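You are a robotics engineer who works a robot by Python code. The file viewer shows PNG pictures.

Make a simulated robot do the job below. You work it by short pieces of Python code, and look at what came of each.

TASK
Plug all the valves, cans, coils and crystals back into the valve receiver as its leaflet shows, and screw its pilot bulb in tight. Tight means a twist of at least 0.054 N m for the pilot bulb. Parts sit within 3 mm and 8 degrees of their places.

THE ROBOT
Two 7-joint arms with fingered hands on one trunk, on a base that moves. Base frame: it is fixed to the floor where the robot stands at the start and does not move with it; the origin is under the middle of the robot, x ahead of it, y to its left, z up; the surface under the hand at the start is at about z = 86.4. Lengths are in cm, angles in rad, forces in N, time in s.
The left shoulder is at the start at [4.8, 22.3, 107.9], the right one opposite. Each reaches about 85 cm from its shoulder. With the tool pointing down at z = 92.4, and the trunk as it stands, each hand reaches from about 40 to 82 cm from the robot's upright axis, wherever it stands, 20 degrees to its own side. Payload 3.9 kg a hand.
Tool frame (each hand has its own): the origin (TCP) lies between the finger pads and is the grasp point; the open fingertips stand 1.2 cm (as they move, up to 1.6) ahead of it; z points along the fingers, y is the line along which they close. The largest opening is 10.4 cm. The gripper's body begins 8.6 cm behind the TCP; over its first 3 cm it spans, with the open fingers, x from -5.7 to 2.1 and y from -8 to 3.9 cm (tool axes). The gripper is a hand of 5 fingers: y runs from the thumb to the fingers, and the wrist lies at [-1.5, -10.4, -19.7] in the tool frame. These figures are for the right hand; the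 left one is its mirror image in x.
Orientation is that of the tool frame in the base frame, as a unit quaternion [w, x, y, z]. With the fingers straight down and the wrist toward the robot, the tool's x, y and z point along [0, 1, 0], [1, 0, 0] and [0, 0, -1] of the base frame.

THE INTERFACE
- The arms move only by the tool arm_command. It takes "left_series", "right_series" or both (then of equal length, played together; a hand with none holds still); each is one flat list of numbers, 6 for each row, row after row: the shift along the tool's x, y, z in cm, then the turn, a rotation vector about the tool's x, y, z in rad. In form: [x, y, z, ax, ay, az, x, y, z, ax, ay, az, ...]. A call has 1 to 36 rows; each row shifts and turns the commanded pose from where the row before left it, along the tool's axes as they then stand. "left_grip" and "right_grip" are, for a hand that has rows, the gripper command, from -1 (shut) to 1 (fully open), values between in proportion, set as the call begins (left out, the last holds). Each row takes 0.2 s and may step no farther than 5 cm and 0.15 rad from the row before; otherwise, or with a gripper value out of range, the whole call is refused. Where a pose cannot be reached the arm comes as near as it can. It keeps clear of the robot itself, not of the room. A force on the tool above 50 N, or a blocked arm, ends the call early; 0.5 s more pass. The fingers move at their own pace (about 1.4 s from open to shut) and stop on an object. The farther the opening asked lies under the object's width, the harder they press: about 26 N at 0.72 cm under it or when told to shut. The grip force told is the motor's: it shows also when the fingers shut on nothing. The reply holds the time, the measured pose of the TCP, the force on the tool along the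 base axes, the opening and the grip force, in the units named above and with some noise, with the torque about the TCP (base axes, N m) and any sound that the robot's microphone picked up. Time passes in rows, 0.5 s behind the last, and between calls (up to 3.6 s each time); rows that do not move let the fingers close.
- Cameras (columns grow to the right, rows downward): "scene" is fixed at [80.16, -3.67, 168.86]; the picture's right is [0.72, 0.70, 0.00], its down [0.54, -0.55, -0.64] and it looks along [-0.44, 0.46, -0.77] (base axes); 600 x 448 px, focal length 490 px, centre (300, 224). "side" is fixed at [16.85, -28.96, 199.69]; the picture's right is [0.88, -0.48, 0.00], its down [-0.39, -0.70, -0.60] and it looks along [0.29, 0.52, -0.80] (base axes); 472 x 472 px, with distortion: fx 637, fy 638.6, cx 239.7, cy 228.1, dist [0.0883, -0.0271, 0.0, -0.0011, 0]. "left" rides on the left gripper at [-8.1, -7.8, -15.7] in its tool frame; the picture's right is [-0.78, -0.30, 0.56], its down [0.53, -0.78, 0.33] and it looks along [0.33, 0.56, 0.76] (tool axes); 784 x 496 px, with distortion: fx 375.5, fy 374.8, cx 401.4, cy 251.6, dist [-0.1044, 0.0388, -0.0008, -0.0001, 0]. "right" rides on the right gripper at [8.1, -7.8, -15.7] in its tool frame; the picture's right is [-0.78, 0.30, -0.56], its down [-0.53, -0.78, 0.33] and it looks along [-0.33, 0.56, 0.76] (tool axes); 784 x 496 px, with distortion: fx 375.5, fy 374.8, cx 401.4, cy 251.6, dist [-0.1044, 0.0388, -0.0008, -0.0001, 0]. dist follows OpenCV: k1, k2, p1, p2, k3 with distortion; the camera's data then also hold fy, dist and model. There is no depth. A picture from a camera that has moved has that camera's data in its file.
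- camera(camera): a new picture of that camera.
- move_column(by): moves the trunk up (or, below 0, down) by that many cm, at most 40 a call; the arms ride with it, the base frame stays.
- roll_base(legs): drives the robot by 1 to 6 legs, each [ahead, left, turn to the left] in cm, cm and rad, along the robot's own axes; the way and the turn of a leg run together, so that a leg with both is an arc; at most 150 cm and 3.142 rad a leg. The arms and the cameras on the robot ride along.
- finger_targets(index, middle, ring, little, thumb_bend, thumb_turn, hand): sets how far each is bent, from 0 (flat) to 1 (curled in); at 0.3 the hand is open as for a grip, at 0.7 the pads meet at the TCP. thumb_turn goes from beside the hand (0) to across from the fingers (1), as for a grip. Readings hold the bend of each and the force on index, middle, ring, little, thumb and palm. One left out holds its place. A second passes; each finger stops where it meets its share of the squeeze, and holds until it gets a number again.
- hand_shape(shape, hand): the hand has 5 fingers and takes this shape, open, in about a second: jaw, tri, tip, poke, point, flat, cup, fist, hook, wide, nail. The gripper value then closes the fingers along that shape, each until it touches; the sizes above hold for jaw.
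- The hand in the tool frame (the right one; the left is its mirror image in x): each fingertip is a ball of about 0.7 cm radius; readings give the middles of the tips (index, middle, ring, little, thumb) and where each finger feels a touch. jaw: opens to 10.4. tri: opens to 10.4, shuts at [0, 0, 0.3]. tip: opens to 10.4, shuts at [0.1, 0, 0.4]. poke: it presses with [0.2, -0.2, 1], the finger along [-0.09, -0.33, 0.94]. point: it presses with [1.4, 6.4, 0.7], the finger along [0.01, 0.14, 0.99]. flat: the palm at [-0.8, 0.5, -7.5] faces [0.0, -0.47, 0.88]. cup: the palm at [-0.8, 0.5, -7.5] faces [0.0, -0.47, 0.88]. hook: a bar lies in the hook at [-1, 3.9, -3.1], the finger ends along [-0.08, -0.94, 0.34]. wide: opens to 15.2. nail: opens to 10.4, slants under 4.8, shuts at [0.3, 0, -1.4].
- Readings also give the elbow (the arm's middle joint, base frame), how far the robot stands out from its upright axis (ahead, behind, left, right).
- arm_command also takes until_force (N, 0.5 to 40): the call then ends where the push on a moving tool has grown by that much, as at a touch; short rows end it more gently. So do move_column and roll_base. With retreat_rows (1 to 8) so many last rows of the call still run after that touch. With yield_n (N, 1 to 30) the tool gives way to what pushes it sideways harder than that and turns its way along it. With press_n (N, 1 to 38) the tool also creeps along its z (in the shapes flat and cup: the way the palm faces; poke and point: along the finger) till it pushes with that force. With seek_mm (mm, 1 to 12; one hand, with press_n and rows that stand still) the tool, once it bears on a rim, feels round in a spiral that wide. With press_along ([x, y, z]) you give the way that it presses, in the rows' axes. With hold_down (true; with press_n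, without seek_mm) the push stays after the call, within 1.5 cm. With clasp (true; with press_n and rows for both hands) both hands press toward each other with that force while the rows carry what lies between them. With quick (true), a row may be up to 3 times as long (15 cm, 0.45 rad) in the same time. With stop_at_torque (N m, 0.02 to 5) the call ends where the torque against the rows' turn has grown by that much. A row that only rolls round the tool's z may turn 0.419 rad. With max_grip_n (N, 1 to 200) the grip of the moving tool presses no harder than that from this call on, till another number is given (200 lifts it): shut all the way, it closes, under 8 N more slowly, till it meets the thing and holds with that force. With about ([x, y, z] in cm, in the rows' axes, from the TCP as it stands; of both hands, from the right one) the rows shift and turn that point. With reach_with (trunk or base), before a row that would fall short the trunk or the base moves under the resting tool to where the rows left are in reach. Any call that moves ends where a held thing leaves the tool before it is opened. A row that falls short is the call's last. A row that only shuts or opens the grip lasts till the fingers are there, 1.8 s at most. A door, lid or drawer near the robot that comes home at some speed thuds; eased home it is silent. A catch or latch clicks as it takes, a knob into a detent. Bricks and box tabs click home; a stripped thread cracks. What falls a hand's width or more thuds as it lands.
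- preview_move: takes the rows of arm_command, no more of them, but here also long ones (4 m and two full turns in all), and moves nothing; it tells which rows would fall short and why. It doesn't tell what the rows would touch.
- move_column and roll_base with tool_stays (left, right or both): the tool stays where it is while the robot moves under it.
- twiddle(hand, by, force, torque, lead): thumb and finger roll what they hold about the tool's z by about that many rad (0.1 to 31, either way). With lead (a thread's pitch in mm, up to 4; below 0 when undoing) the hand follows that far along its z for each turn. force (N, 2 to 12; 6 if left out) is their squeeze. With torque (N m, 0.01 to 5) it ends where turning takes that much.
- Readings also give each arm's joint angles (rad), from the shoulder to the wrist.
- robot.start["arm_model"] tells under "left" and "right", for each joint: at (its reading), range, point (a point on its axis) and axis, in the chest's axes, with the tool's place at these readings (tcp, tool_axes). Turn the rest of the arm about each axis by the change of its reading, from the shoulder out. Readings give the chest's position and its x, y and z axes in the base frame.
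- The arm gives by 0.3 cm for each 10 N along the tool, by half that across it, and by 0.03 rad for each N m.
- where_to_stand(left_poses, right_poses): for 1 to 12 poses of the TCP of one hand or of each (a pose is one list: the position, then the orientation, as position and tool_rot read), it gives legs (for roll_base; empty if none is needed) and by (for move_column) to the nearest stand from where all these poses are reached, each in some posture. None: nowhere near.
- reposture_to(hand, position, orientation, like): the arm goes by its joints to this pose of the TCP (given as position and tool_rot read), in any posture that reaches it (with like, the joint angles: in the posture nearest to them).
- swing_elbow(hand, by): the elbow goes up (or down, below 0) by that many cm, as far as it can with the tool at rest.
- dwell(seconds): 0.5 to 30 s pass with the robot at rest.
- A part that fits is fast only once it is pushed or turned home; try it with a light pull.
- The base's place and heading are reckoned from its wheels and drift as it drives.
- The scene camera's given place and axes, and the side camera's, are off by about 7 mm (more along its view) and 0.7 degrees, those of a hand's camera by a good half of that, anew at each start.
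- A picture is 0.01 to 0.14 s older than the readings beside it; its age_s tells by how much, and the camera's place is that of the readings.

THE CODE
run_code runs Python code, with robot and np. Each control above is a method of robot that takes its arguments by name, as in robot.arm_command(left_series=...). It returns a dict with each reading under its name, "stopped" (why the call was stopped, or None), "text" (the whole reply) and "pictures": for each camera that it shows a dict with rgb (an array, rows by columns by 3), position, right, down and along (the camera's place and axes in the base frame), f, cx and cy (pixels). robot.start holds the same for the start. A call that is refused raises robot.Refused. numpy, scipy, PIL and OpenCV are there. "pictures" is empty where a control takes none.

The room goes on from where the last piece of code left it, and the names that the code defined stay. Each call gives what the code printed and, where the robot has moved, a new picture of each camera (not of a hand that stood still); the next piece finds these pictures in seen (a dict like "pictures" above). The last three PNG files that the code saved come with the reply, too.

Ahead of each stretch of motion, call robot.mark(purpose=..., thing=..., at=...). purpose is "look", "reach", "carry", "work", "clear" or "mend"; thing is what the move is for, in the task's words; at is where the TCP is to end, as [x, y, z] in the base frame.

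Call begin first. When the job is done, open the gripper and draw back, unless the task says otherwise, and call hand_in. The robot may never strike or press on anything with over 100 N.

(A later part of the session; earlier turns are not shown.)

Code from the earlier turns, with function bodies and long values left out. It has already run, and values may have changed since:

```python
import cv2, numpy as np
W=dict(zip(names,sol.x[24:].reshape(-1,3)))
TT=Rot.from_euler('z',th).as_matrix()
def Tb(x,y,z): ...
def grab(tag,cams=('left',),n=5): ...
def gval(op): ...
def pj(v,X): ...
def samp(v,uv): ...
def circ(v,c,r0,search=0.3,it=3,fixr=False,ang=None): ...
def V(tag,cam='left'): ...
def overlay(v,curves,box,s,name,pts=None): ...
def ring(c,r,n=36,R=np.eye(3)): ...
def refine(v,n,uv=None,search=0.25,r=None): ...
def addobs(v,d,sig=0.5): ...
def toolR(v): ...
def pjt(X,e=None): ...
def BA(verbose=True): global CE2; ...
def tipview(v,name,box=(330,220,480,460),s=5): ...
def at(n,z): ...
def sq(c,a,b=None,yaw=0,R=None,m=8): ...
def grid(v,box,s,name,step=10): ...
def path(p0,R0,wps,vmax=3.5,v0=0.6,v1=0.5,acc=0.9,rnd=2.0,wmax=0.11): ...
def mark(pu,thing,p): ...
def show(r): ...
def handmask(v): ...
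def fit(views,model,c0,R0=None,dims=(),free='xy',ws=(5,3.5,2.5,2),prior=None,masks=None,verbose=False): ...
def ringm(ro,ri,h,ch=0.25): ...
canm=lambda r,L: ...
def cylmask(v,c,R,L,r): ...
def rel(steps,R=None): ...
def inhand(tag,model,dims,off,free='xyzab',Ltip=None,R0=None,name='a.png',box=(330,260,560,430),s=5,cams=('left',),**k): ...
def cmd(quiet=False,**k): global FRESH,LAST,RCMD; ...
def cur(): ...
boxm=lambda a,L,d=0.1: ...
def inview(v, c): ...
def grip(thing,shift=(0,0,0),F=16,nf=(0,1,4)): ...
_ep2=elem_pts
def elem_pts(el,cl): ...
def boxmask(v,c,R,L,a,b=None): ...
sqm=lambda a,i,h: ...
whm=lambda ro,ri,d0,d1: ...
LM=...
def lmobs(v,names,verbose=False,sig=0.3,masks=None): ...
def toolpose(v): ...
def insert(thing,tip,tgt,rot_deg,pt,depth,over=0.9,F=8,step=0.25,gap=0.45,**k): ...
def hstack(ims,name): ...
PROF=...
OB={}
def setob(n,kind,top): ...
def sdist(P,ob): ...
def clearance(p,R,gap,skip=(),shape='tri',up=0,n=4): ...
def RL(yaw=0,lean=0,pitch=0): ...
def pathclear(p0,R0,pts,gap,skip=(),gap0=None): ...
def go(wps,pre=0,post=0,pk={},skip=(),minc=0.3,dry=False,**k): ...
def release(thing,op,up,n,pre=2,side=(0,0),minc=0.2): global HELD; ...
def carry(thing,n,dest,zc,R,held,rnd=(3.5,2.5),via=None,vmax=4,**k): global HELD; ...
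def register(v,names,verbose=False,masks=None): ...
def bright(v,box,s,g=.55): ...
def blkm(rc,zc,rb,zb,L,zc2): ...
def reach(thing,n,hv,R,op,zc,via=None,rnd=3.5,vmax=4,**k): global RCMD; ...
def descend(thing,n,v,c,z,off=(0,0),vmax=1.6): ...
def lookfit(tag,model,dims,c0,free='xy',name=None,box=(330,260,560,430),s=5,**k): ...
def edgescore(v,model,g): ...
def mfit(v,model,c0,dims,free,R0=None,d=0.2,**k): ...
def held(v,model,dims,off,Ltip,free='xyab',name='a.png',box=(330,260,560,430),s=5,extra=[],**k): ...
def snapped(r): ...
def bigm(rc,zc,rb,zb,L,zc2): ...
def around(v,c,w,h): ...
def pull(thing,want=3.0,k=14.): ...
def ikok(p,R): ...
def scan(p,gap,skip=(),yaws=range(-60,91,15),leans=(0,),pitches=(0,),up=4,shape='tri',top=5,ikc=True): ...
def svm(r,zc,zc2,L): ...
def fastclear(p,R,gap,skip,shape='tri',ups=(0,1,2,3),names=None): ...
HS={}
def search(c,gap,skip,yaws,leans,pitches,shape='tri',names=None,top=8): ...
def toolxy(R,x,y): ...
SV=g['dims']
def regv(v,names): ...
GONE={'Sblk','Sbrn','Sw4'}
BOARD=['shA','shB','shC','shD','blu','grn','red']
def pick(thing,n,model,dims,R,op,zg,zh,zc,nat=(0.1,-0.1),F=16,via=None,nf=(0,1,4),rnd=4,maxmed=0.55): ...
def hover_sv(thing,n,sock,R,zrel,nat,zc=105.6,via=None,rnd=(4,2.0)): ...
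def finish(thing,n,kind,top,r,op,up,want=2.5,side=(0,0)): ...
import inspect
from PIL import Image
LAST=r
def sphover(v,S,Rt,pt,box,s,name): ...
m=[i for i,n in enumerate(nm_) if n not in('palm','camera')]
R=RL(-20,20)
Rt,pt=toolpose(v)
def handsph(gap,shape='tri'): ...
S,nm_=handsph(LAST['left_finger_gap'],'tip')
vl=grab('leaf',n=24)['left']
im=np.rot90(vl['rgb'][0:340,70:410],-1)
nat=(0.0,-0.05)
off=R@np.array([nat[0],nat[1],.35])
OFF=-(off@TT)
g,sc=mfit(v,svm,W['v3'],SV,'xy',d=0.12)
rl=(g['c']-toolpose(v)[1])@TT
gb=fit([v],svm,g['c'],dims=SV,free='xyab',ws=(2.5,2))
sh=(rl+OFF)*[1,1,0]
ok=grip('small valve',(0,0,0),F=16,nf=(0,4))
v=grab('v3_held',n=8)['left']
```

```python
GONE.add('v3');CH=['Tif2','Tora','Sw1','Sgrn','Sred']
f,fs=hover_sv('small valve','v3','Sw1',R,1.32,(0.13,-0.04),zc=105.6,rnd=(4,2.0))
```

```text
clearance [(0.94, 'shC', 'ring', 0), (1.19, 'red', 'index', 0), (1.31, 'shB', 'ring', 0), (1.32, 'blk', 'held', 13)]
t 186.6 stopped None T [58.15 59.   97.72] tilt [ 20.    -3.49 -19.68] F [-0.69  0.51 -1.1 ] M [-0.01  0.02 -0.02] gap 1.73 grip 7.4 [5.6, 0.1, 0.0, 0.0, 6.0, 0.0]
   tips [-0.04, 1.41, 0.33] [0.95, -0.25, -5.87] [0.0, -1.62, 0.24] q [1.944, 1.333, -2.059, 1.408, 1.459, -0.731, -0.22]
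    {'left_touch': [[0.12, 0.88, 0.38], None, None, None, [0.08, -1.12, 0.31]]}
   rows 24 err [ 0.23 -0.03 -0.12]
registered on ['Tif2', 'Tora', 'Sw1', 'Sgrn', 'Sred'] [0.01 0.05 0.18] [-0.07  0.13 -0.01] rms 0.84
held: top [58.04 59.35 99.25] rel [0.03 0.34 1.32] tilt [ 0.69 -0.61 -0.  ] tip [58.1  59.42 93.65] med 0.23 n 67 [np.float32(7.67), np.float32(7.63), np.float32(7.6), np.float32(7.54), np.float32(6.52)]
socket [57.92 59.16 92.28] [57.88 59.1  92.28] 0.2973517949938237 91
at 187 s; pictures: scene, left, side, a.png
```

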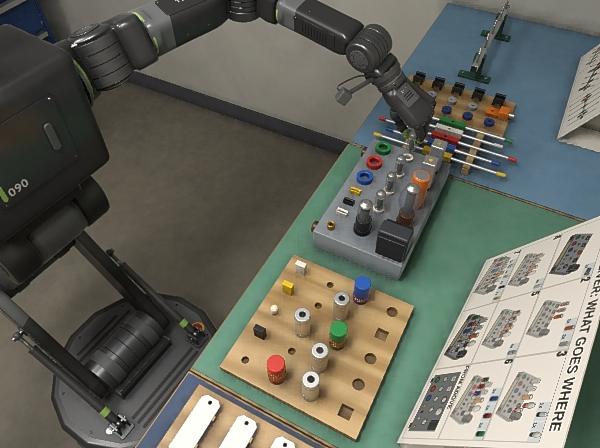

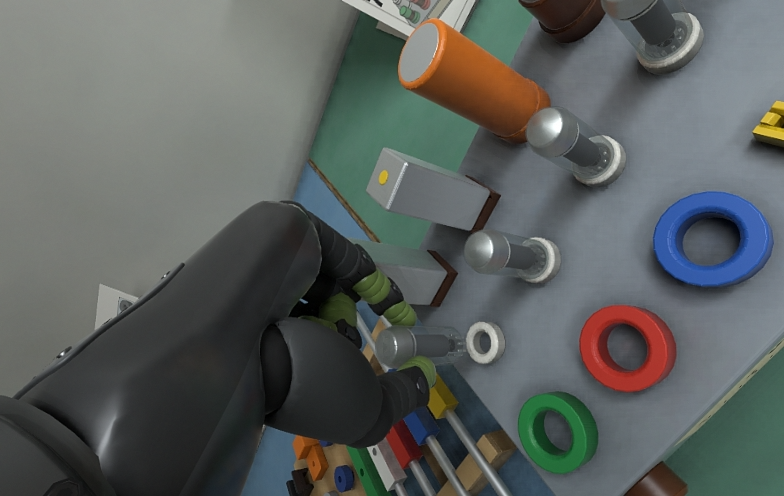

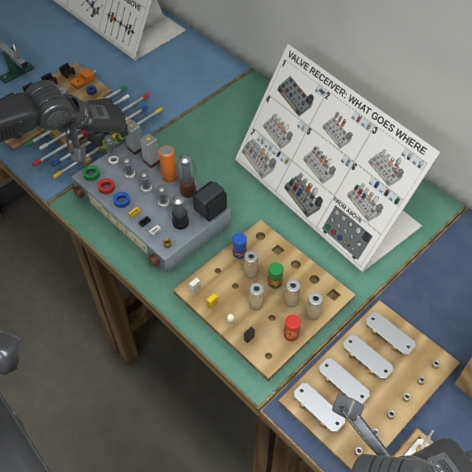

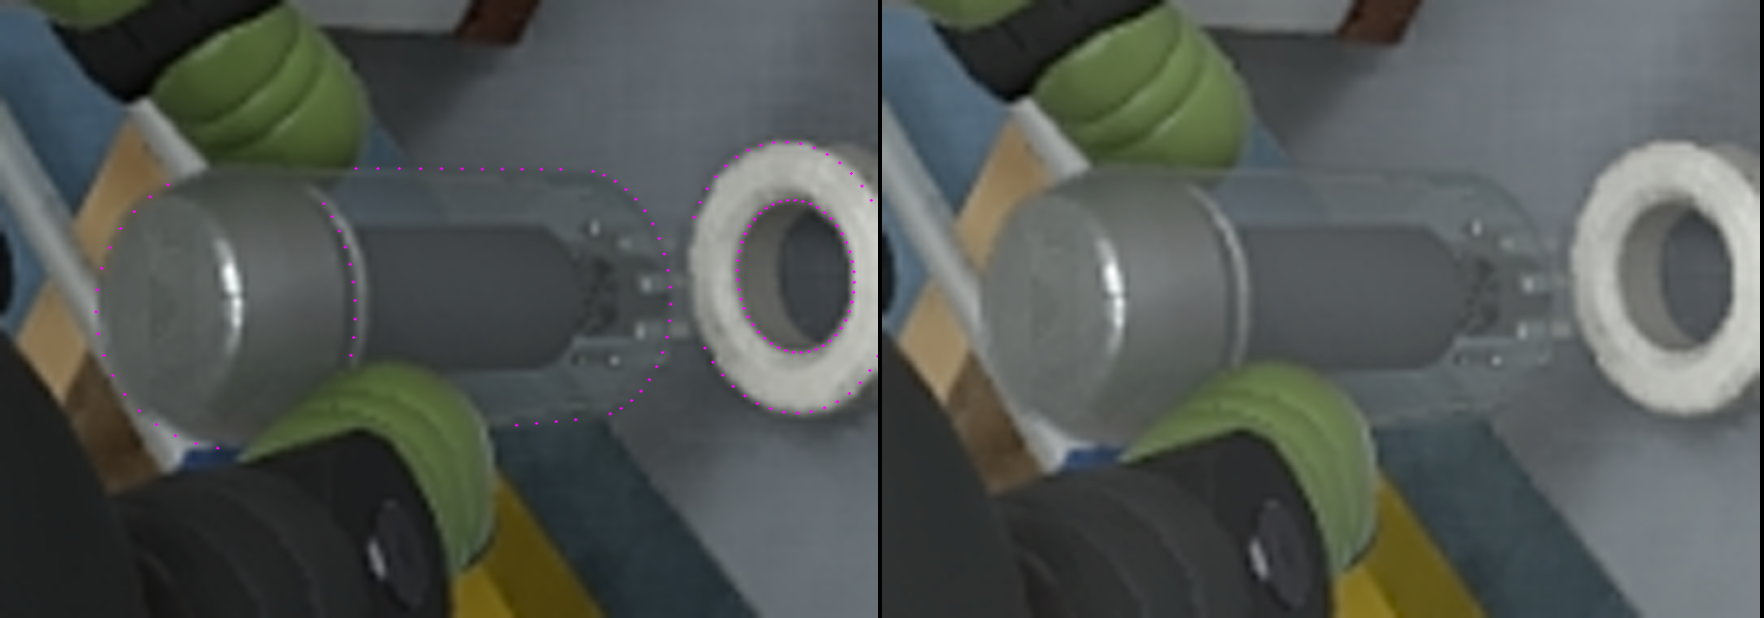

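```python
r=insert('small valve',f['tip']+Tb(-0.03,-0.04,0.04),fs['c'],(0,0,0),f['pt'],0.7,F=12,over=1.2)
print(r['left_fingertips'])
if snapped(r): pull('small valve',2.5)
v=grab('v3_in',n=8)['left'];regv(v,['Tif2','Tora','Sgrn','Sred','Sblu'])
g=fit([v],svm,at('Sw1',97.1),dims=SV,free='z');print(g['c']@TT,g['med'])
hstack([overlay(v,g['pts'],(360,300,495,395),6.5,None),bright(v,(360,300,495,395),6.5,.8)],'a.png')
```

```text
shift [-0.15 -0.22 -1.41] seat TCP z about 95.82
t 189.7 stopped stopped in row 12 (left hand): the force on the tool changed by as much as was asked; the commanded pose now lies on the row's line, as far along as the tool got T [57.99 58.61 95.67] tilt [ 19.71  -3.86 -19.68] F [-1.11 -0.62  3.5 ] M [ 0.    0.05 -0.05] gap 1.56 grip 16.0 [13.2, 0.0, 0.0, 0.0, 14.1, 0.1]
   tips [-0.32, 1.32, 0.38] [0.95, -0.25, -5.87] [0.0, -1.45, 0.16] q [1.885, 1.332, -2.058, 1.414, 1.438, -0.67, -0.192]
    ['heard: snap', "stopped in row 12 (left hand): the force on the tool changed by as much as was asked; the commanded pose now lies on the row's line, as far along as the tool got"]
    {'left_touch': [[-0.14, 0.97, 0.44], None, None, None, [0.04, -0.99, 0.21]], 'heard': 'snap', 'stopped in row 12 (left hand)': "the force on the tool changed by as much as was asked; the commanded pose now lies on the row's line, as far along as the tool got"}
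[[-0.32, 1.32, 0.38], [0.95, -0.25, -5.87], [2.46, -0.42, -6.68], [3.74, -0.47, -7.13], [0.0, -1.45, 0.16]]
t 191.1 stopped None T [57.92 58.84 95.71] tilt [ 20.03  -3.33 -19.84] F [-0.59  0.48 -2.6 ] M [ 0.    0.01 -0.02] gap 1.49 grip 16.2 [13.0, 0.0, 0.1, 0.1, 12.7, 0.1]
   tips [-0.07, 1.29, 0.38] [0.96, -0.24, -5.84] [-0.17, -1.52, 0.14] q [1.89, 1.332, -2.054, 1.414, 1.436, -0.686, -0.197]
    {'left_mean force': [-0.5, -0.34, -2.42], 'left_touch': [[0.0, 0.93, 0.37], None, None, None, [-0.1, -0.96, 0.35]]}
   pull: asked 0.43 cm, rose 0.08 cm, Fz -2.4
registered on ['Tif2', 'Tora', 'Sgrn', 'Sred', 'Sblu'] [-0.01  0.04  0.21] [0.04 0.01 0.01] rms 0.72
[57.88 59.1  97.27] 0.6501879579370897
at 191 s; pictures: scene, left, side, a.png
```

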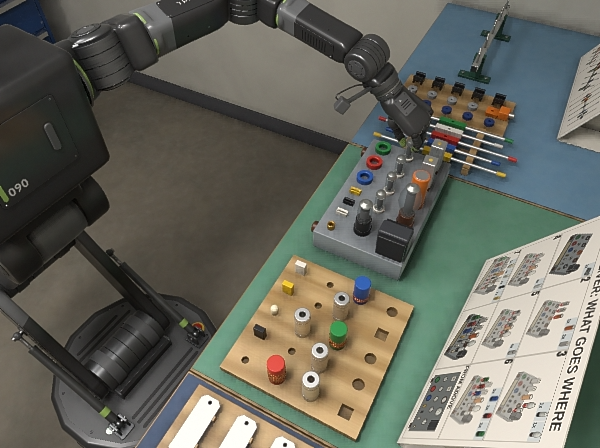

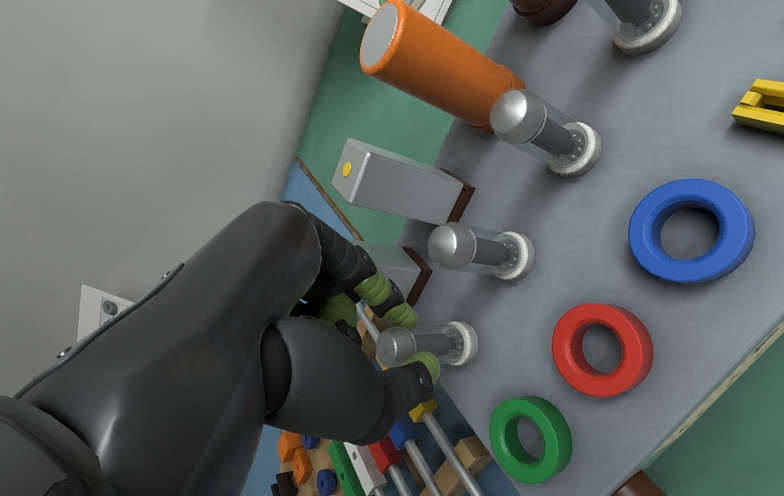

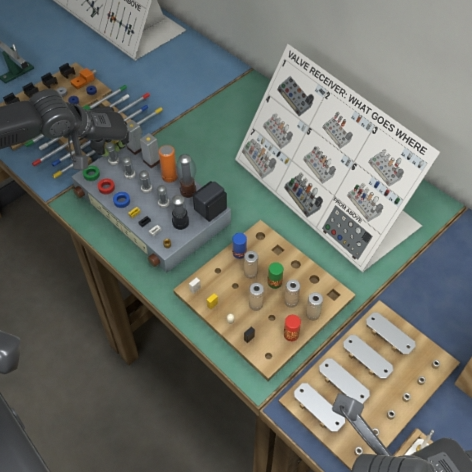

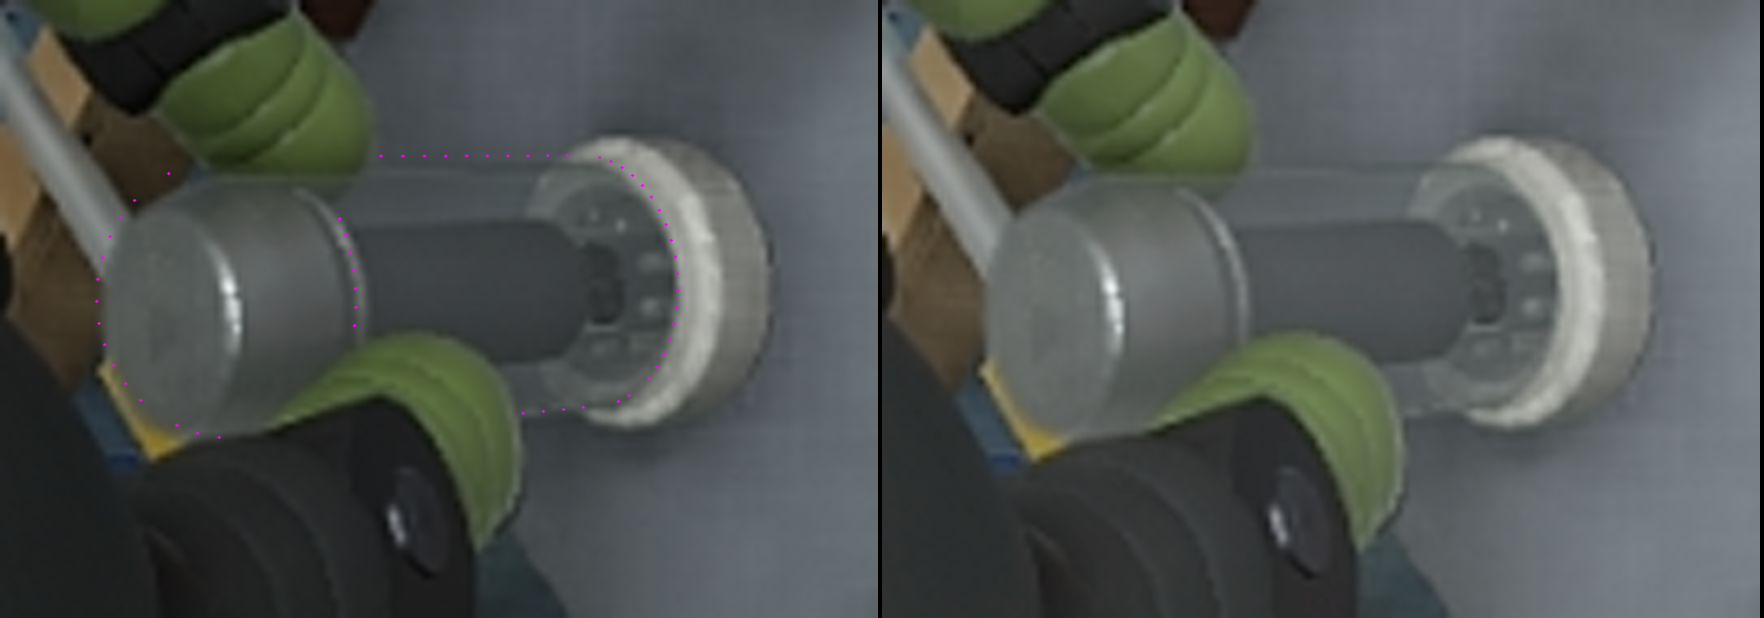

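```python
setob('v3','sv',at('Sw1',97.15));release('small valve',3.0,7.4,'v3');GONE.add('Sw1')
v=grab('after_v3',cams=('left',),n=10)['left'];regv(v,['Tif2','Tora','Sgrn','Sred','Sblu','Tif1'])
for n in ['Sw1','Sw2','Sw3','Sw4']:
    g=fit([v],svm,at(n,97.15),dims=SV,free='z');gb=fit([v],svm,g['c'],dims=SV,free='xyab');print(n,g['c']@TT,'%.2f'%g['med'],gb['c']@TT,np.degrees(gb['x'][3:5]),'%.2f'%gb['med'])
print(PROF)
def best(c,gap,skip,shape,yaws=range(-60,91,5),leans=(0,),top=4,OBs=None):
    out=[]
    for yw in yaws:
        for ln in leans:
            R=RL(yw,ln);b=fastclear(c-R@[0,0,.35],R,gap,skip,shape);out.append((b[0],yw,ln,b[1:]))
    return sorted(out,reverse=True)[:top]
import copy
OB0=dict(OB)
for n in ['shA','shB','shC','shD']:
    print(n,'tri',best(at(n,92.6),3.8,(n,),'tri'))
    print(n,'tip',best(at(n,92.6),3.8,(n,),'tip'))
for s,vn in [('Sw4','v1'),('Sw3','v2'),('Sw2','v4'),('Sw1','v3')]:
    print(s,'tri',best(at(s,96.9),3.6,(vn,),'tri'))
    print(s,'tip',best(at(s,96.9),3.6,(vn,),'tip'))
```

```text
clearance [(1.06, 'v3', 'middle', 0), (1.16, 'if1', 'ring', 0), (1.72, 'if2', 'index', 0), (2.9, 'v4', 'index', 0)]
t 193.8 stopped None T [ 57.88  58.77 103.35] tilt [ 20.    -3.49 -19.84] F [ 0.6  -0.07  0.1 ] M [-0.02 -0.05  0.02] gap 2.87 grip 0.0 [0.0, 0.0, 0.0, 0.0, 0.0, 0.0]
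   tips [0.0, 2.18, 0.37] [0.94, -0.46, -4.66] [-0.09, -2.26, 0.31] q [1.997, 1.34, -1.948, 1.415, 1.464, -0.894, -0.257]
   rows 7 err [-0.01 -0.06  0.17]
registered on ['Tif2', 'Tora', 'Sgrn', 'Sred', 'Sblu', 'Tif1'] [0.01 0.02 0.14] [ 0.01 -0.02  0.01] rms 0.72
Sw1 [57.88 59.1  97.28] 0.63 [57.79 59.11 97.28] [ 0.61 -1.09] 0.25
Sw2 [57.88 53.31 97.12] 0.62 [57.77 53.35 97.12] [ 0.11 -1.31] 0.15
Sw3 [57.87 47.49 97.09] 0.57 [57.93 47.52 97.09] [1.1  4.66] 0.32
Sw4 [57.87 41.69 97.05] 0.47 [57.86 41.71 97.05] [ 0.42 -0.53] 0.25
{'big': [(0, 0.55), (-0.5, 1.3), (-0.9, 1.4), (-2.8, 2.08), (-4.6, 2.22), (-7, 1.5), (-7.5, 1.6), (-9.9, 1.6)], 'blk': [(0, 0.6), (-0.7, 1.42), (-4.5, 1.45), (-4.6, 1.62), (-7.3, 1.62)], 'ora': [(0, 1.7), (-7.4, 1.7)], 'coil': [(0, 1.5), (-2.5, 1.5), (-2.6, 1.58), (-5.5, 1.58)], 'sh': [(0, 1.4), (-6.3, 1.4)], 'sv': [(0, 0.3), (-0.3, 0.75), (-1, 1.04), (-4.9, 1.04)], 'bulb': [(0, 0.4), (-0.4, 0.85), (-2.4, 0.85)]}
shA tri [(2.03, 0, 0, ('grn', 'index')), (1.93, 5, 0, ('blu', 'middle')), (1.74, -5, 0, ('grn', 'index')), (1.69, 10, 0, ('blu', 'middle'))]
shA tip [(2.55, -5, 0, ('blu', 'ring')), (2.49, 0, 0, ('blu', 'ring')), (2.48, -10, 0, ('grn', 'index')), (2.43, 5, 0, ('blu', 'ring'))]
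shB tri [(2.09, 90, 0, ('shA', 'index')), (1.94, 85, 0, ('shA', 'index')), (1.85, 65, 0, ('shA', 'index')), (1.84, 80, 0, ('shA', 'index'))]
shB tip [(2.96, 90, 0, ('shA', 'index')), (2.73, 85, 0, ('shA', 'index')), (2.52, 80, 0, ('shA', 'index')), (2.34, 75, 0, ('shA', 'index'))]
shC tri [(2.37, 5, 0, ('grn', 'middle')), (2.32, 0, 0, ('shD', 'index')), (2.12, 10, 0, ('grn', 'middle')), (2.01, -5, 0, ('shD', 'index'))]
shC tip [(2.58, 0, 0, ('grn', 'ring')), (2.53, 5, 0, ('grn', 'ring')), (2.43, 10, 0, ('red', 'thumb')), (2.43, -5, 0, ('shB', 'thumb'))]
shD tri [(1.61, 30, 0, ('shC', 'ring')), (1.56, 35, 0, ('shC', 'ring')), (1.49, -30, 0, ('red', 'thumb')), (1.47, 25, 0, ('red', 'thumb'))]
shD tip [(1.61, 30, 0, ('shC', 'ring')), (1.56, 35, 0, ('shC', 'ring')), (1.51, 40, 0, ('shC', 'ring')), (1.49, 45, 0, ('shC', 'ring'))]
Sw4 tri [(1.19, 55, 0, ('blk', 'thumb')), (1.12, 50, 0, ('ora', 'middle')), (0.98, 60, 0, ('blk', 'thumb')), (0.85, 45, 0, ('big', 'index'))]
Sw4 tip [(1.67, 45, 0, ('ora', 'index')), (1.43, 50, 0, ('blk', 'thumb')), (1.41, 40, 0, ('big', 'index')), (1.19, 55, 0, ('blk', 'thumb'))]
Sw3 tri [(1.53, 55, 0, ('v4', 'middle')), (1.33, 60, 0, ('v4', 'middle')), (1.24, 50, 0, ('ora', 'index')), (1.17, 65, 0, ('v4', 'middle'))]
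Sw3 tip [(1.98, 55, 0, ('if2', 'index')), (1.92, 50, 0, ('if2', 'index')), (1.9, 60, 0, ('v1', 'thumb')), (1.79, 45, 0, ('ora', 'index'))]
Sw2 tri [(1.29, 60, 0, ('v3', 'middle')), (1.18, 55, 0, ('if2', 'index')), (1.12, 65, 0, ('v3', 'middle')), (1.09, 90, 0, ('v3', 'middle'))]
Sw2 tip [(1.95, 55, 0, ('if1', 'index')), (1.91, 60, 0, ('v2', 'thumb')), (1.87, 50, 0, ('if2', 'index')), (1.7, 65, 0, ('v2', 'thumb'))]
Sw1 tri [(1.68, 65, 0, ('v4', 'thumb')), (1.5, 70, 0, ('v4', 'thumb')), (1.47, 60, 0, ('if1', 'index')), (1.36, 75, 0, ('v4', 'thumb'))]
Sw1 tip [(2.13, 55, 0, ('v4', 'thumb')), (1.89, 60, 0, ('v4', 'thumb')), (1.84, 50, 0, ('if1', 'index')), (1.68, 65, 0, ('v4', 'thumb'))]
at 194 s; pictures: scene, left, side
```

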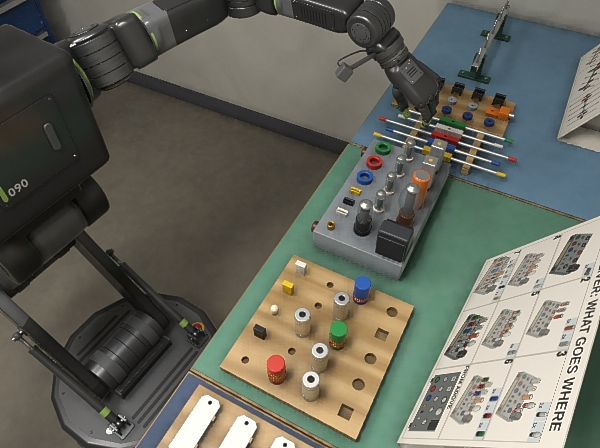

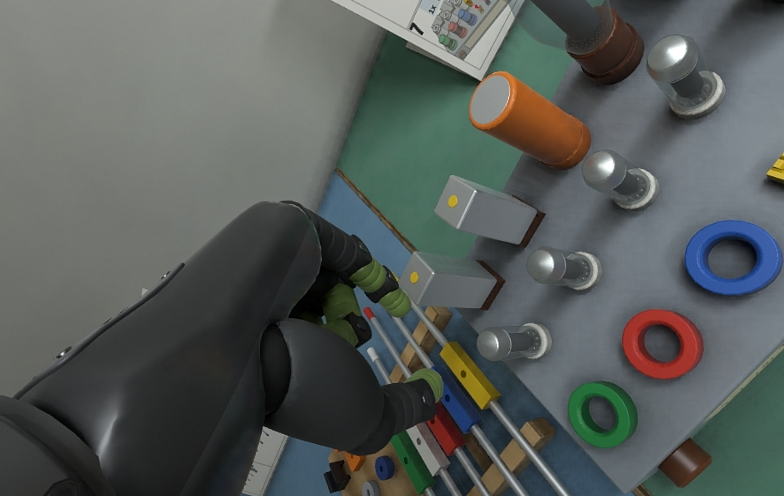

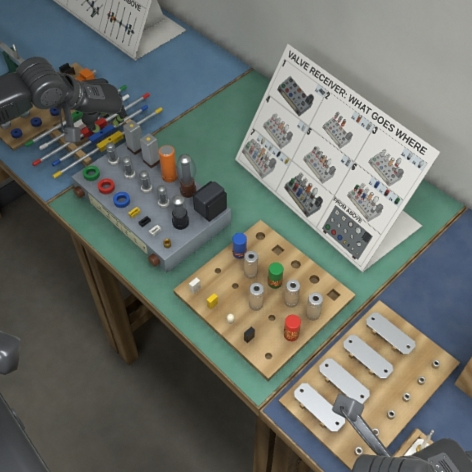

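```python
ims=[]
for n in ['Sw1','Sw2','Sw3','Sw4']:
    c=pj(v,at(n,94.5)[None])[0];box=(int(c[0])-50,int(c[1])-50,int(c[0])+50,int(c[1])+50)
    g=fit([v],svm,at(n,97.12),dims=SV,free='',ws=(2,)) if False else None
    P=[ring(at(n,92.42),1.04),ring(at(n,91.52),1.205),ring(at(n,96.12),1.04)]
    ims.append(np.vstack([overlay(v,[p[::3] for p in P],box,4.5,None),bright(v,box,4.5,.8)]))
hstack(ims,'a.png')
```

```text
at 194 s; pictures: a.png
```

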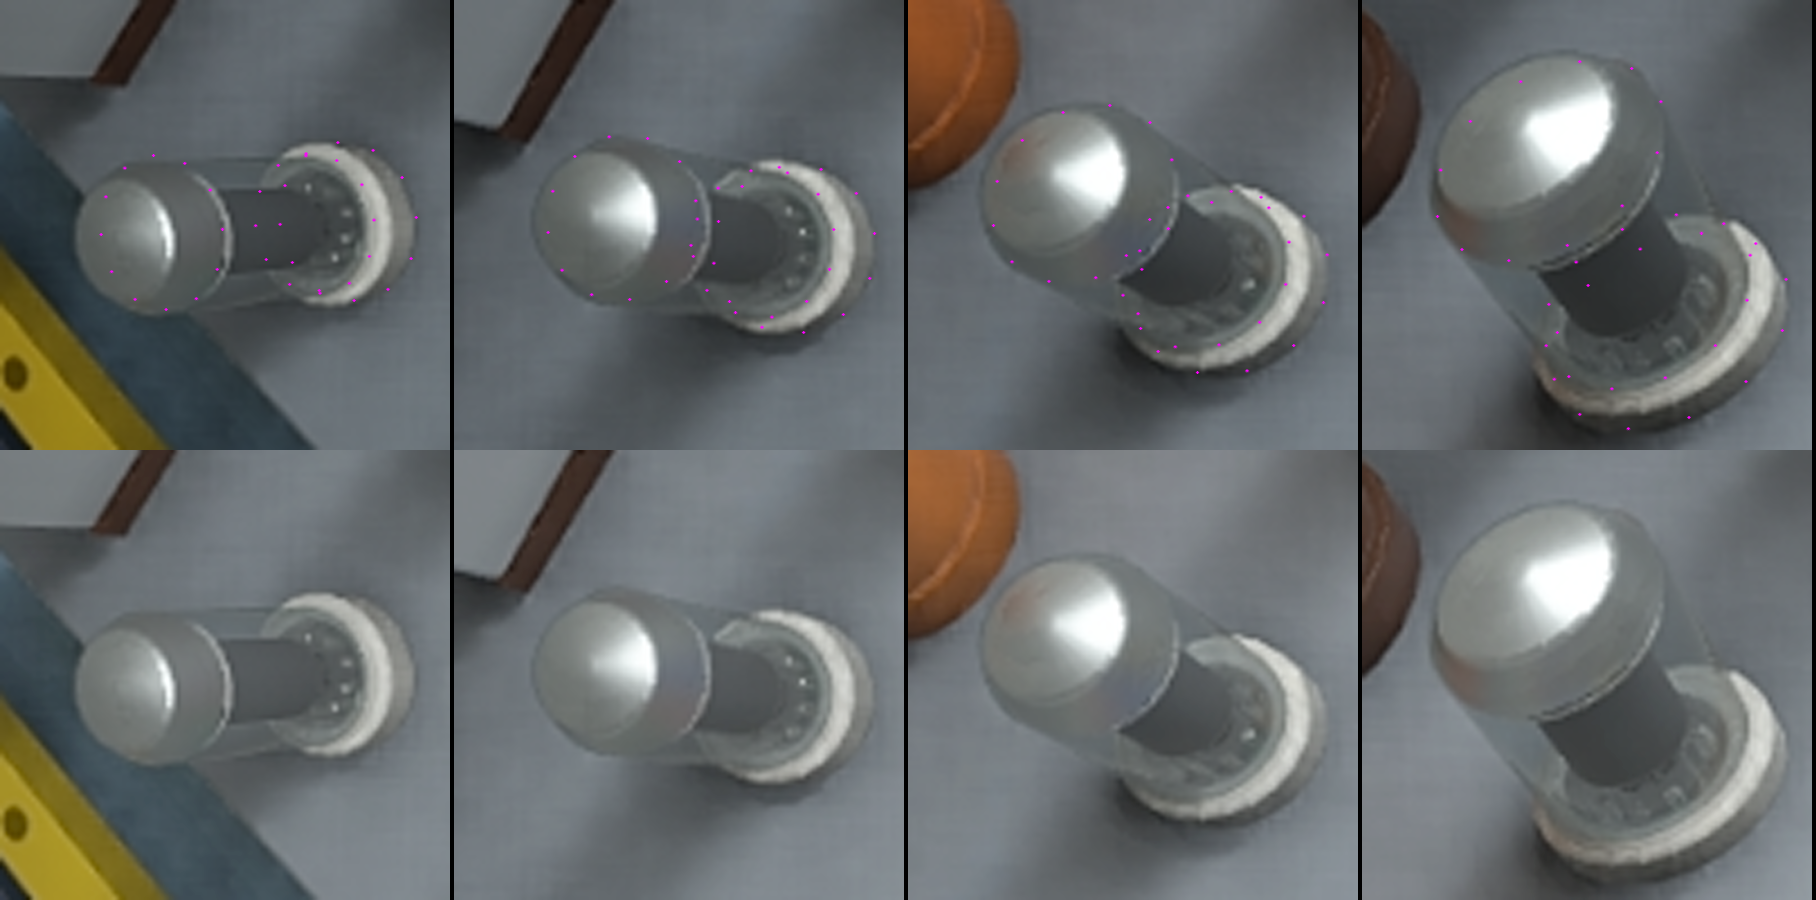

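```python
print(LM['shA'][0](),LM['blu'][0]());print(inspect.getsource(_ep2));
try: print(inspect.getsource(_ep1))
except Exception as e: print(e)
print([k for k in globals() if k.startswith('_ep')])
vs=[V('v3_hover','left'),V('v4_hover','left'),V('v4_pre','left'),V('v3_pre','left')]
ims=[]
for vv_ in vs:
    c=pj(vv_,at('shD',90.5)[None])[0];box=(int(c[0])-70,int(c[1])-70,int(c[0])+70,int(c[1])+70)
    ims.append(bright(vv_,box,6,.8))
Image.fromarray(np.vstack([np.hstack(ims[:2]),np.hstack(ims[2:])])).save('a.png')
```

```text
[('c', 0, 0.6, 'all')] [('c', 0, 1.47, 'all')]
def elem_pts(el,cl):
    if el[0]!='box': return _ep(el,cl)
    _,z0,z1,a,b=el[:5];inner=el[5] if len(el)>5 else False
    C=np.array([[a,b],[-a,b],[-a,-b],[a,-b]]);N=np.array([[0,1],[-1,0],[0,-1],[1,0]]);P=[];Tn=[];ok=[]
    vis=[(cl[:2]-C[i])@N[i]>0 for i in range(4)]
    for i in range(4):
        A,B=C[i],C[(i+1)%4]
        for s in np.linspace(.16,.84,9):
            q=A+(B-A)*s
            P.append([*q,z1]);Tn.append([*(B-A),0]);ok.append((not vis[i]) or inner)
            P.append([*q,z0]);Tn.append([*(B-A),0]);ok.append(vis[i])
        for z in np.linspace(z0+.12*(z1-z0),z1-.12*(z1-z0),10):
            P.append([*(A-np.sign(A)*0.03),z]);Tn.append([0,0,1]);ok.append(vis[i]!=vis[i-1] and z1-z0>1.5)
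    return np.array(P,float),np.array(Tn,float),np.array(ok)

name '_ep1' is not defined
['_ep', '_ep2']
at 194 s; pictures: a.png
```

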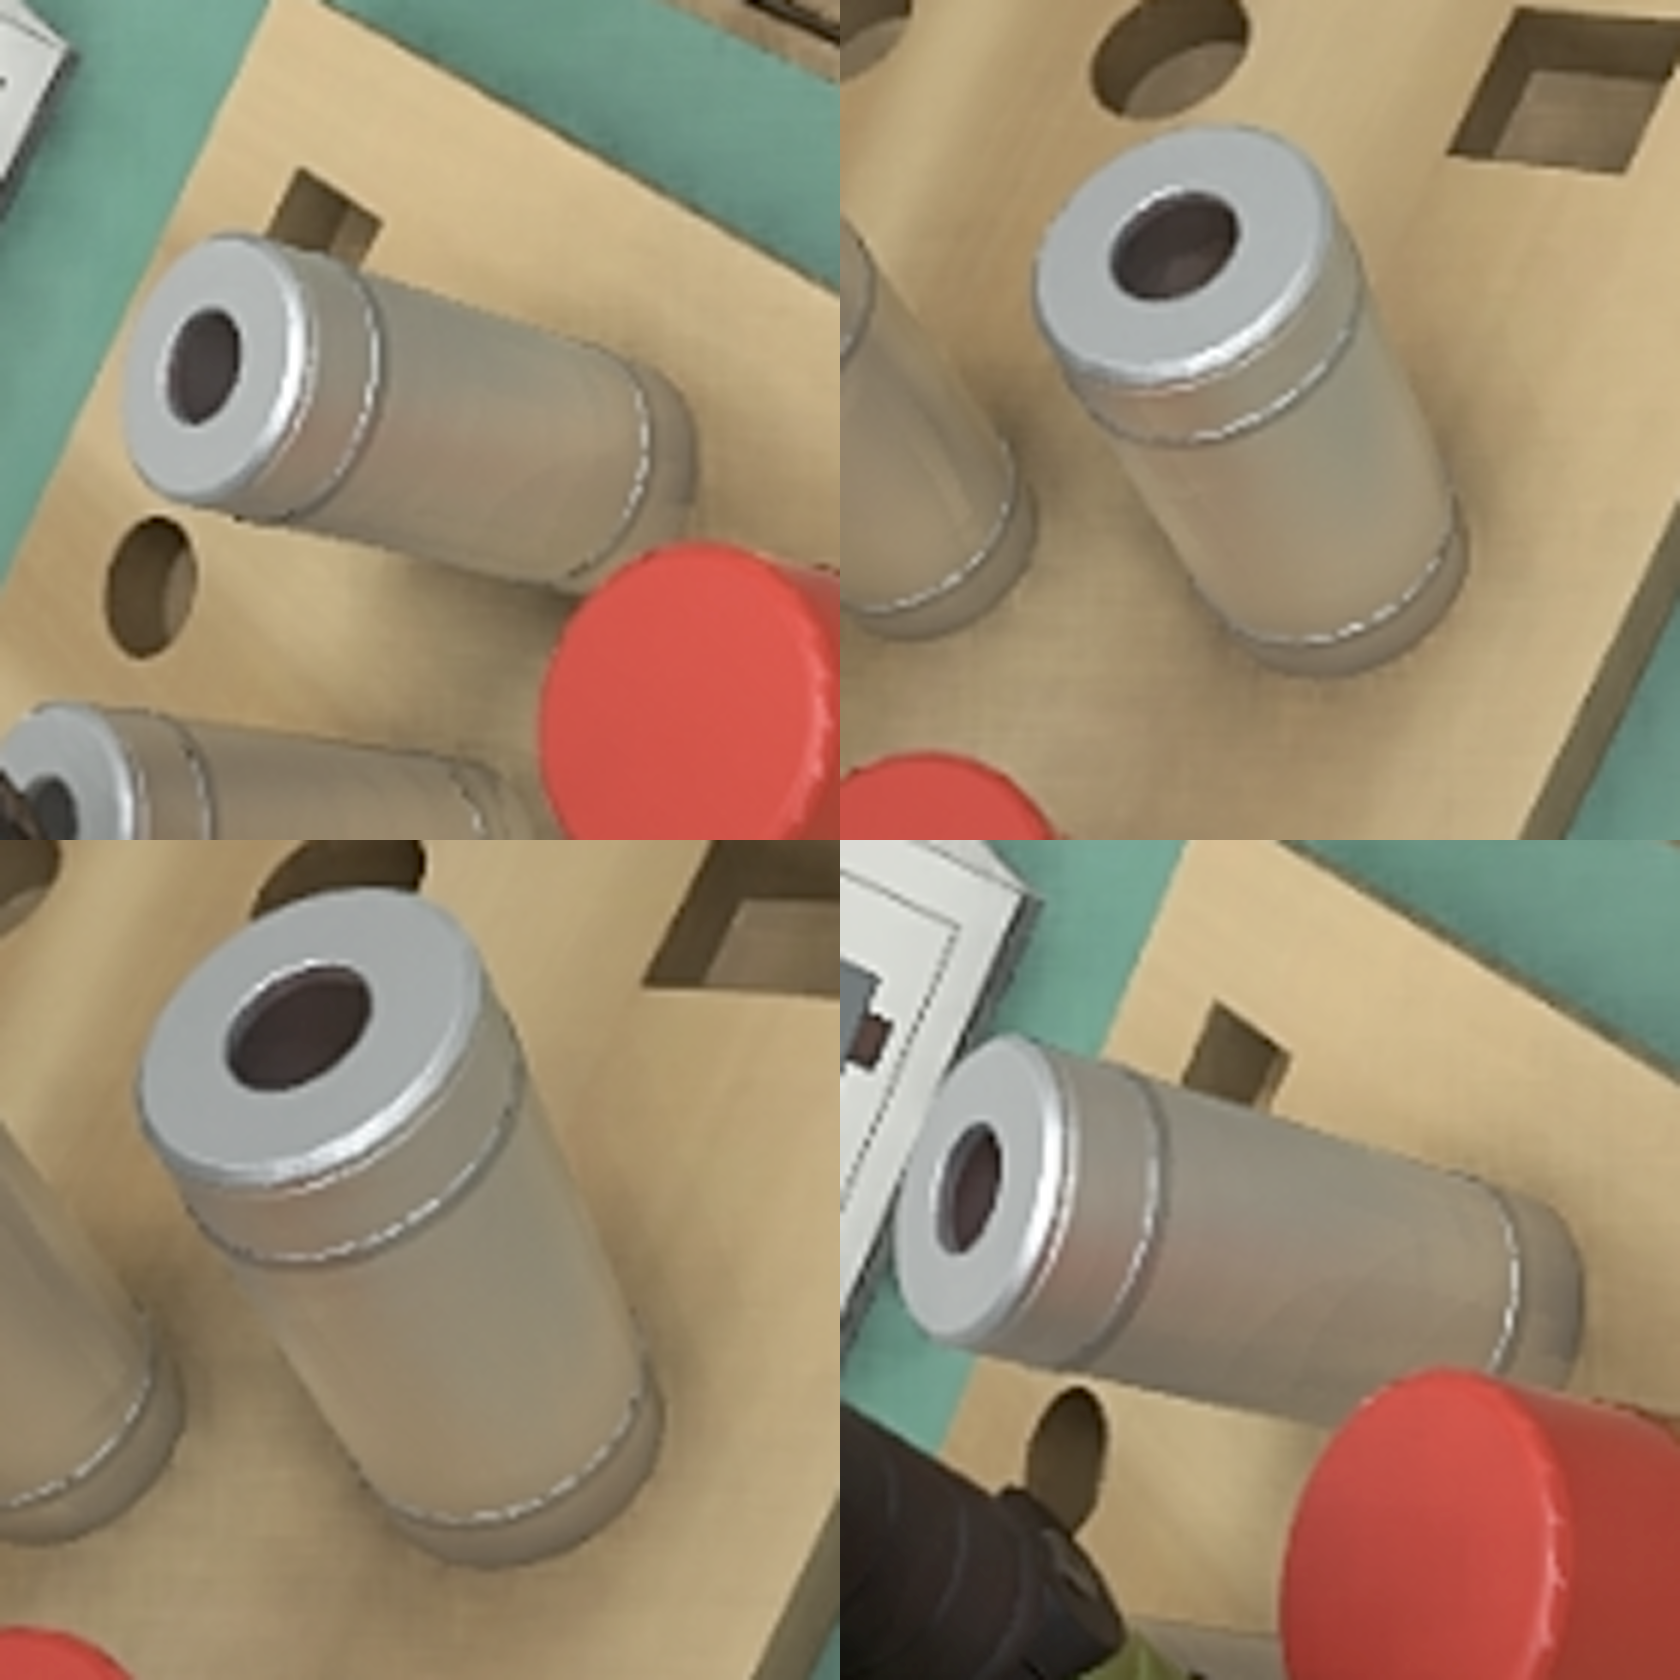

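```python
shm=lambda r,L,rh,zt:[('c',0,rh,'all'),('c',-zt,r-.03,'far'),('s',-1.5,-L+1.0,r,r),('c',-L,r,'near')]
g=fit([V('v4_hover','left'),V('v4_pre','left'),V('v4_held','left'),V('v3_hover','left')],shm,W['shD'],dims=(1.4,6.3,.6,.1),free='xyz0123');print(g['c']@TT,g['dims'],g['med'])
SH=tuple(g['dims'])
vv_=V('v4_pre','left');c=pj(vv_,at('shD',90.5)[None])[0];box=(int(c[0])-70,int(c[1])-70,int(c[0])+70,int(c[1])+70)
overlay(vv_,[g['pts'][1]],box,6,'a.png')
import itertools
def cl(c,gap,skip,yw,shape='tip',ln=0):
    R=RL(yw,ln);return fastclear(c-R@[0,0,.35],R,gap,skip,shape)
OB0=dict(OB)
for order in [('shA','shB','shC','shD'),('shB','shA','shC','shD')]:
    for n in order:
        print(n,[(yw,cl(at(n,92.4),3.8,(n,),yw)) for yw in (30,40,45,50,55,60)]);OB.pop(n)
    OB.update(OB0);print()
for order in [[('Sw4','v1'),('Sw3','v2'),('Sw2','v4'),('Sw1','v3')],[('Sw1','v3'),('Sw2','v4'),('Sw3','v2'),('Sw4','v1')]]:
    for s,vn in order:
        print(s,[(yw,cl(at(s,96.55),3.7,(vn,),yw)) for yw in (40,45,50,55,60)]);setob(vn,'sh',at(s,97.85))
    OB.update(OB0);print()
```

```text
[62.33  1.88 93.69] [1.39 6.2  0.58 0.06] 0.12461424756753771
shA [(30, (1.58, 'blu', 'index')), (40, (1.08, 'blu', 'index')), (45, (0.85, 'blu', 'index')), (50, (0.64, 'blu', 'index')), (55, (0.46, 'blu', 'index')), (60, (0.32, 'blu', 'index'))]
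shB [(30, (1.43, 'grn', 'index')), (40, (1.84, 'grn', 'index')), (45, (2.08, 'grn', 'index')), (50, (2.34, 'grn', 'index')), (55, (2.61, 'grn', 'index')), (60, (2.9, 'grn', 'index'))]
shC [(30, (1.64, 'red', 'thumb')), (40, (1.54, 'red', 'thumb')), (45, (1.28, 'grn', 'index')), (50, (1.04, 'grn', 'index')), (55, (0.8, 'grn', 'index')), (60, (0.59, 'grn', 'index'))]
shD [(30, (1.64, 'red', 'thumb')), (40, (2.18, 'red', 'thumb')), (45, (2.47, 'red', 'thumb')), (50, (2.75, 'red', 'thumb')), (55, (3.04, 'red', 'thumb')), (60, (3.09, 'red', 'ring'))]

shB [(30, (1.43, 'grn', 'index')), (40, (1.84, 'grn', 'index')), (45, (2.08, 'grn', 'index')), (50, (2.03, 'shA', 'index')), (55, (1.99, 'shA', 'index')), (60, (2.0, 'shA', 'index'))]
shA [(30, (1.58, 'blu', 'index')), (40, (1.08, 'blu', 'index')), (45, (0.85, 'blu', 'index')), (50, (0.64, 'blu', 'index')), (55, (0.46, 'blu', 'index')), (60, (0.32, 'blu', 'index'))]
shC [(30, (1.64, 'red', 'thumb')), (40, (1.54, 'red', 'thumb')), (45, (1.28, 'grn', 'index')), (50, (1.04, 'grn', 'index')), (55, (0.8, 'grn', 'index')), (60, (0.59, 'grn', 'index'))]
shD [(30, (1.64, 'red', 'thumb')), (40, (2.18, 'red', 'thumb')), (45, (2.47, 'red', 'thumb')), (50, (2.75, 'red', 'thumb')), (55, (3.04, 'red', 'thumb')), (60, (3.09, 'red', 'ring'))]

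Sw4 [(40, (1.34, 'big', 'index')), (45, (1.57, 'ora', 'index')), (50, (1.34, 'blk', 'thumb')), (55, (1.08, 'blk', 'thumb')), (60, (0.86, 'blk', 'thumb'))]
Sw3 [(40, (1.39, 'ora', 'index')), (45, (1.66, 'v1', 'thumb')), (50, (1.35, 'v1', 'thumb')), (55, (1.05, 'v1', 'thumb')), (60, (0.76, 'v1', 'thumb'))]
Sw2 [(40, (1.18, 'if2', 'index')), (45, (1.47, 'if2', 'index')), (50, (1.36, 'v2', 'thumb')), (55, (1.06, 'v2', 'thumb')), (60, (0.77, 'v2', 'thumb'))]
Sw1 [(40, (1.16, 'if1', 'index')), (45, (1.44, 'if1', 'index')), (50, (1.34, 'v4', 'thumb')), (55, (1.04, 'v4', 'thumb')), (60, (0.75, 'v4', 'thumb'))]

Sw1 [(40, (1.16, 'if1', 'index')), (45, (1.44, 'if1', 'index')), (50, (1.75, 'if1', 'index')), (55, (1.97, 'v4', 'thumb')), (60, (1.71, 'v4', 'thumb'))]
Sw2 [(40, (1.18, 'if2', 'index')), (45, (1.36, 'v3', 'ring')), (50, (1.38, 'v3', 'ring')), (55, (1.43, 'v3', 'ring')), (60, (1.26, 'v3', 'index'))]
Sw3 [(40, (1.38, 'v4', 'ring')), (45, (1.37, 'v4', 'ring')), (50, (1.39, 'v4', 'ring')), (55, (1.44, 'v4', 'ring')), (60, (1.28, 'v4', 'index'))]
Sw4 [(40, (1.34, 'big', 'index')), (45, (1.37, 'v2', 'ring')), (50, (1.34, 'blk', 'thumb')), (55, (1.08, 'blk', 'thumb')), (60, (0.86, 'blk', 'thumb'))]
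at 194 s; pictures: a.png
```

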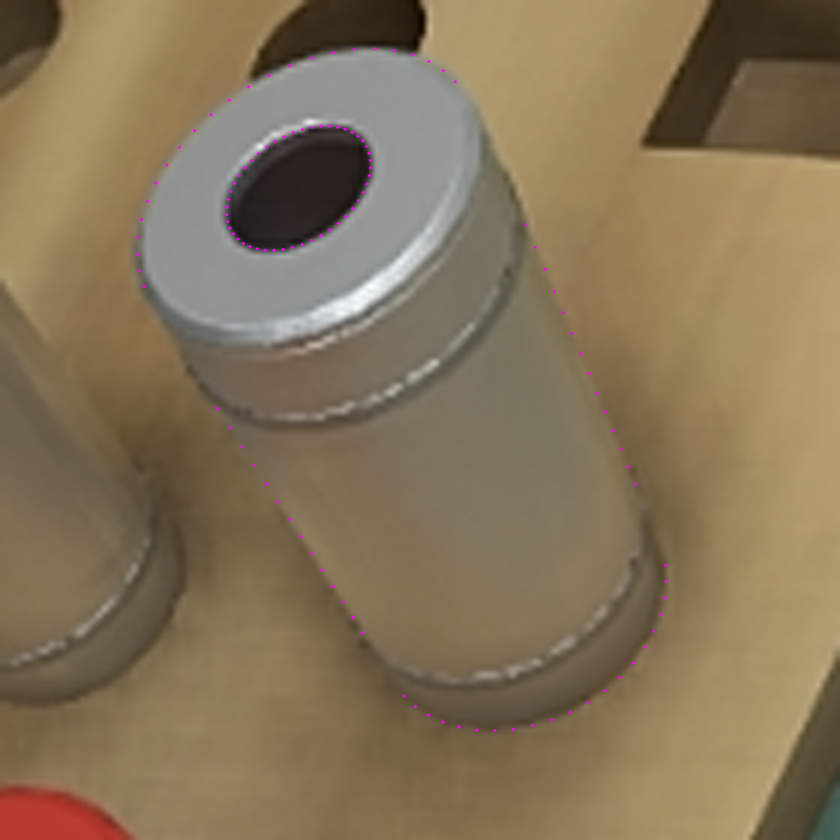

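```python
def pick2(thing,n,model,dims,R,op,zg,zh,zc,nat=(0.0,-0.05),F=16,via=None,rnd=4,maxmed=0.55,tol=0.13):
    off=R@np.array([nat[0],nat[1],.35]);OFF=-(off@TT)
    reach(thing,n,at(n,zh)+Tb(OFF[0],OFF[1],0),R,op,zc,via=via,rnd=rnd)
    v=grab(n+'_hover')['left'];regv(v,BOARD)
    g,sc=mfit(v,model,W[n],dims,'xy',d=0.12);print(n,'seen',(g['c']-W[n])@TT,'med %.2f'%g['med'],sc[:3])
    overlay(v,g['pts'],(330,260,560,430),4,'c.png')
    if np.linalg.norm(g['c']-W[n])>0.3 or g['med']>maxmed: raise RuntimeError('check the fit')
    descend(thing,n,v,g['c'],zg+OFF[2],off=OFF[:2])
    v=grab(n+'_pre')['left'];regv(v,BOARD)
    g,sc=mfit(v,model,W[n],dims,'xy',d=0.12);rl=(g['c']-toolpose(v)[1])@TT
    gb=fit([v],model,g['c'],dims=dims,free='xyab',ws=(2.5,2));print(n,'rel',rl,'med %.2f'%g['med'],'tilt bias',np.degrees(gb['x'][3:5]))
    overlay(v,g['pts'],(330,260,560,430),4,'b.png')
    sh=(rl+OFF)*[1,1,0];sh=sh if np.linalg.norm(sh)>tol else sh*0
    if np.linalg.norm(sh)>0.45: raise RuntimeError('off centre')
    if not grip(thing,sh,F=F,nf=(0,4)): raise RuntimeError('grip')
    GONE.add(n);return rl-sh
zr=pick2('shield','shA',shm,SH,RL(30),3.8,92.25,96.6,103.6);print(zr)
```

```text
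clearance [(0.8, 'big', 'index', 5), (2.08, 'shA', 'thumb', 15), (2.41, 'blk', 'thumb', 7), (2.73, 'ora', 'index', 4)]
t 198.0 stopped None T [60.53 17.61 96.68] tilt [ 0.05  0.32 29.74] F [-0.39 -0.62 -0.7 ] M [-0.    0.02  0.  ] gap 3.59 grip 0.1 [0.0, 0.0, 0.0, 0.1, 0.0, 0.1]
   tips [-0.06, 2.56, 0.41] [0.85, -0.33, -4.73] [-0.02, -2.68, 0.21] q [1.806, 0.447, -1.937, 1.508, 1.124, -1.384, 1.758]
   rows 16 err [-0.01  0.11  0.05]
registered on ['shA', 'shB', 'shC', 'blu', 'grn'] [0.03 0.02 0.02] [-0.02 -0.01 -0.07] rms 0.65
shA seen [ 0.01 -0.01  0.  ] med 0.16 [np.float32(8.84), np.float32(8.84), np.float32(8.84)]
clearance [(0.83, 'shA', 'middle', 3), (1.56, 'blu', 'index', 3), (2.15, 'shB', 'thumb', 3), (3.37, 'grn', 'thumb', 3)]
t 199.1 stopped None T [60.51 17.42 92.5 ] tilt [ 0.05  0.32 29.74] F [-0.43 -0.4   0.2 ] M [ 0.04 -0.    0.  ] gap 3.59 grip 0.1 [0.0, 0.1, 0.0, 0.1, 0.1, 0.0]
   tips [-0.06, 2.56, 0.41] [0.85, -0.33, -4.73] [-0.02, -2.68, 0.21] q [1.728, 0.433, -1.955, 1.492, 1.058, -1.346, 1.805]
   rows 4 err [-0.15 -0.1  -0.07]
registered on ['shA', 'shB', 'shC', 'grn'] [0.06 0.   0.02] [ 0.01 -0.03 -0.01] rms 0.52
shA rel [0.11 0.06 1.17] med 0.23 tilt bias [-0.23  0.27]
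t 200.6 stopped None T [60.58 17.65 92.55] tilt [ 0.05  0.32 29.74] F [0.76 0.09 0.1 ] M [ 0.01 -0.04  0.03] gap 1.96 grip 7.3 [12.0, 0.0, 0.0, 0.0, 12.1, 0.1]
   tips [-0.12, 1.6, 0.44] [0.76, -0.25, -5.27] [0.06, -2.0, 0.33] q [1.726, 0.435, -1.955, 1.487, 1.056, -1.342, 1.799]
    {'left_mean force': [-0.02, 0.0, 0.17], 'left_touch': [[-0.18, 1.13, 0.41], None, None, None, [0.2, -1.48, 0.31]]}
[-0.04 -0.03  1.17]
at 201 s; pictures: scene, left, side, c.png, b.png
```

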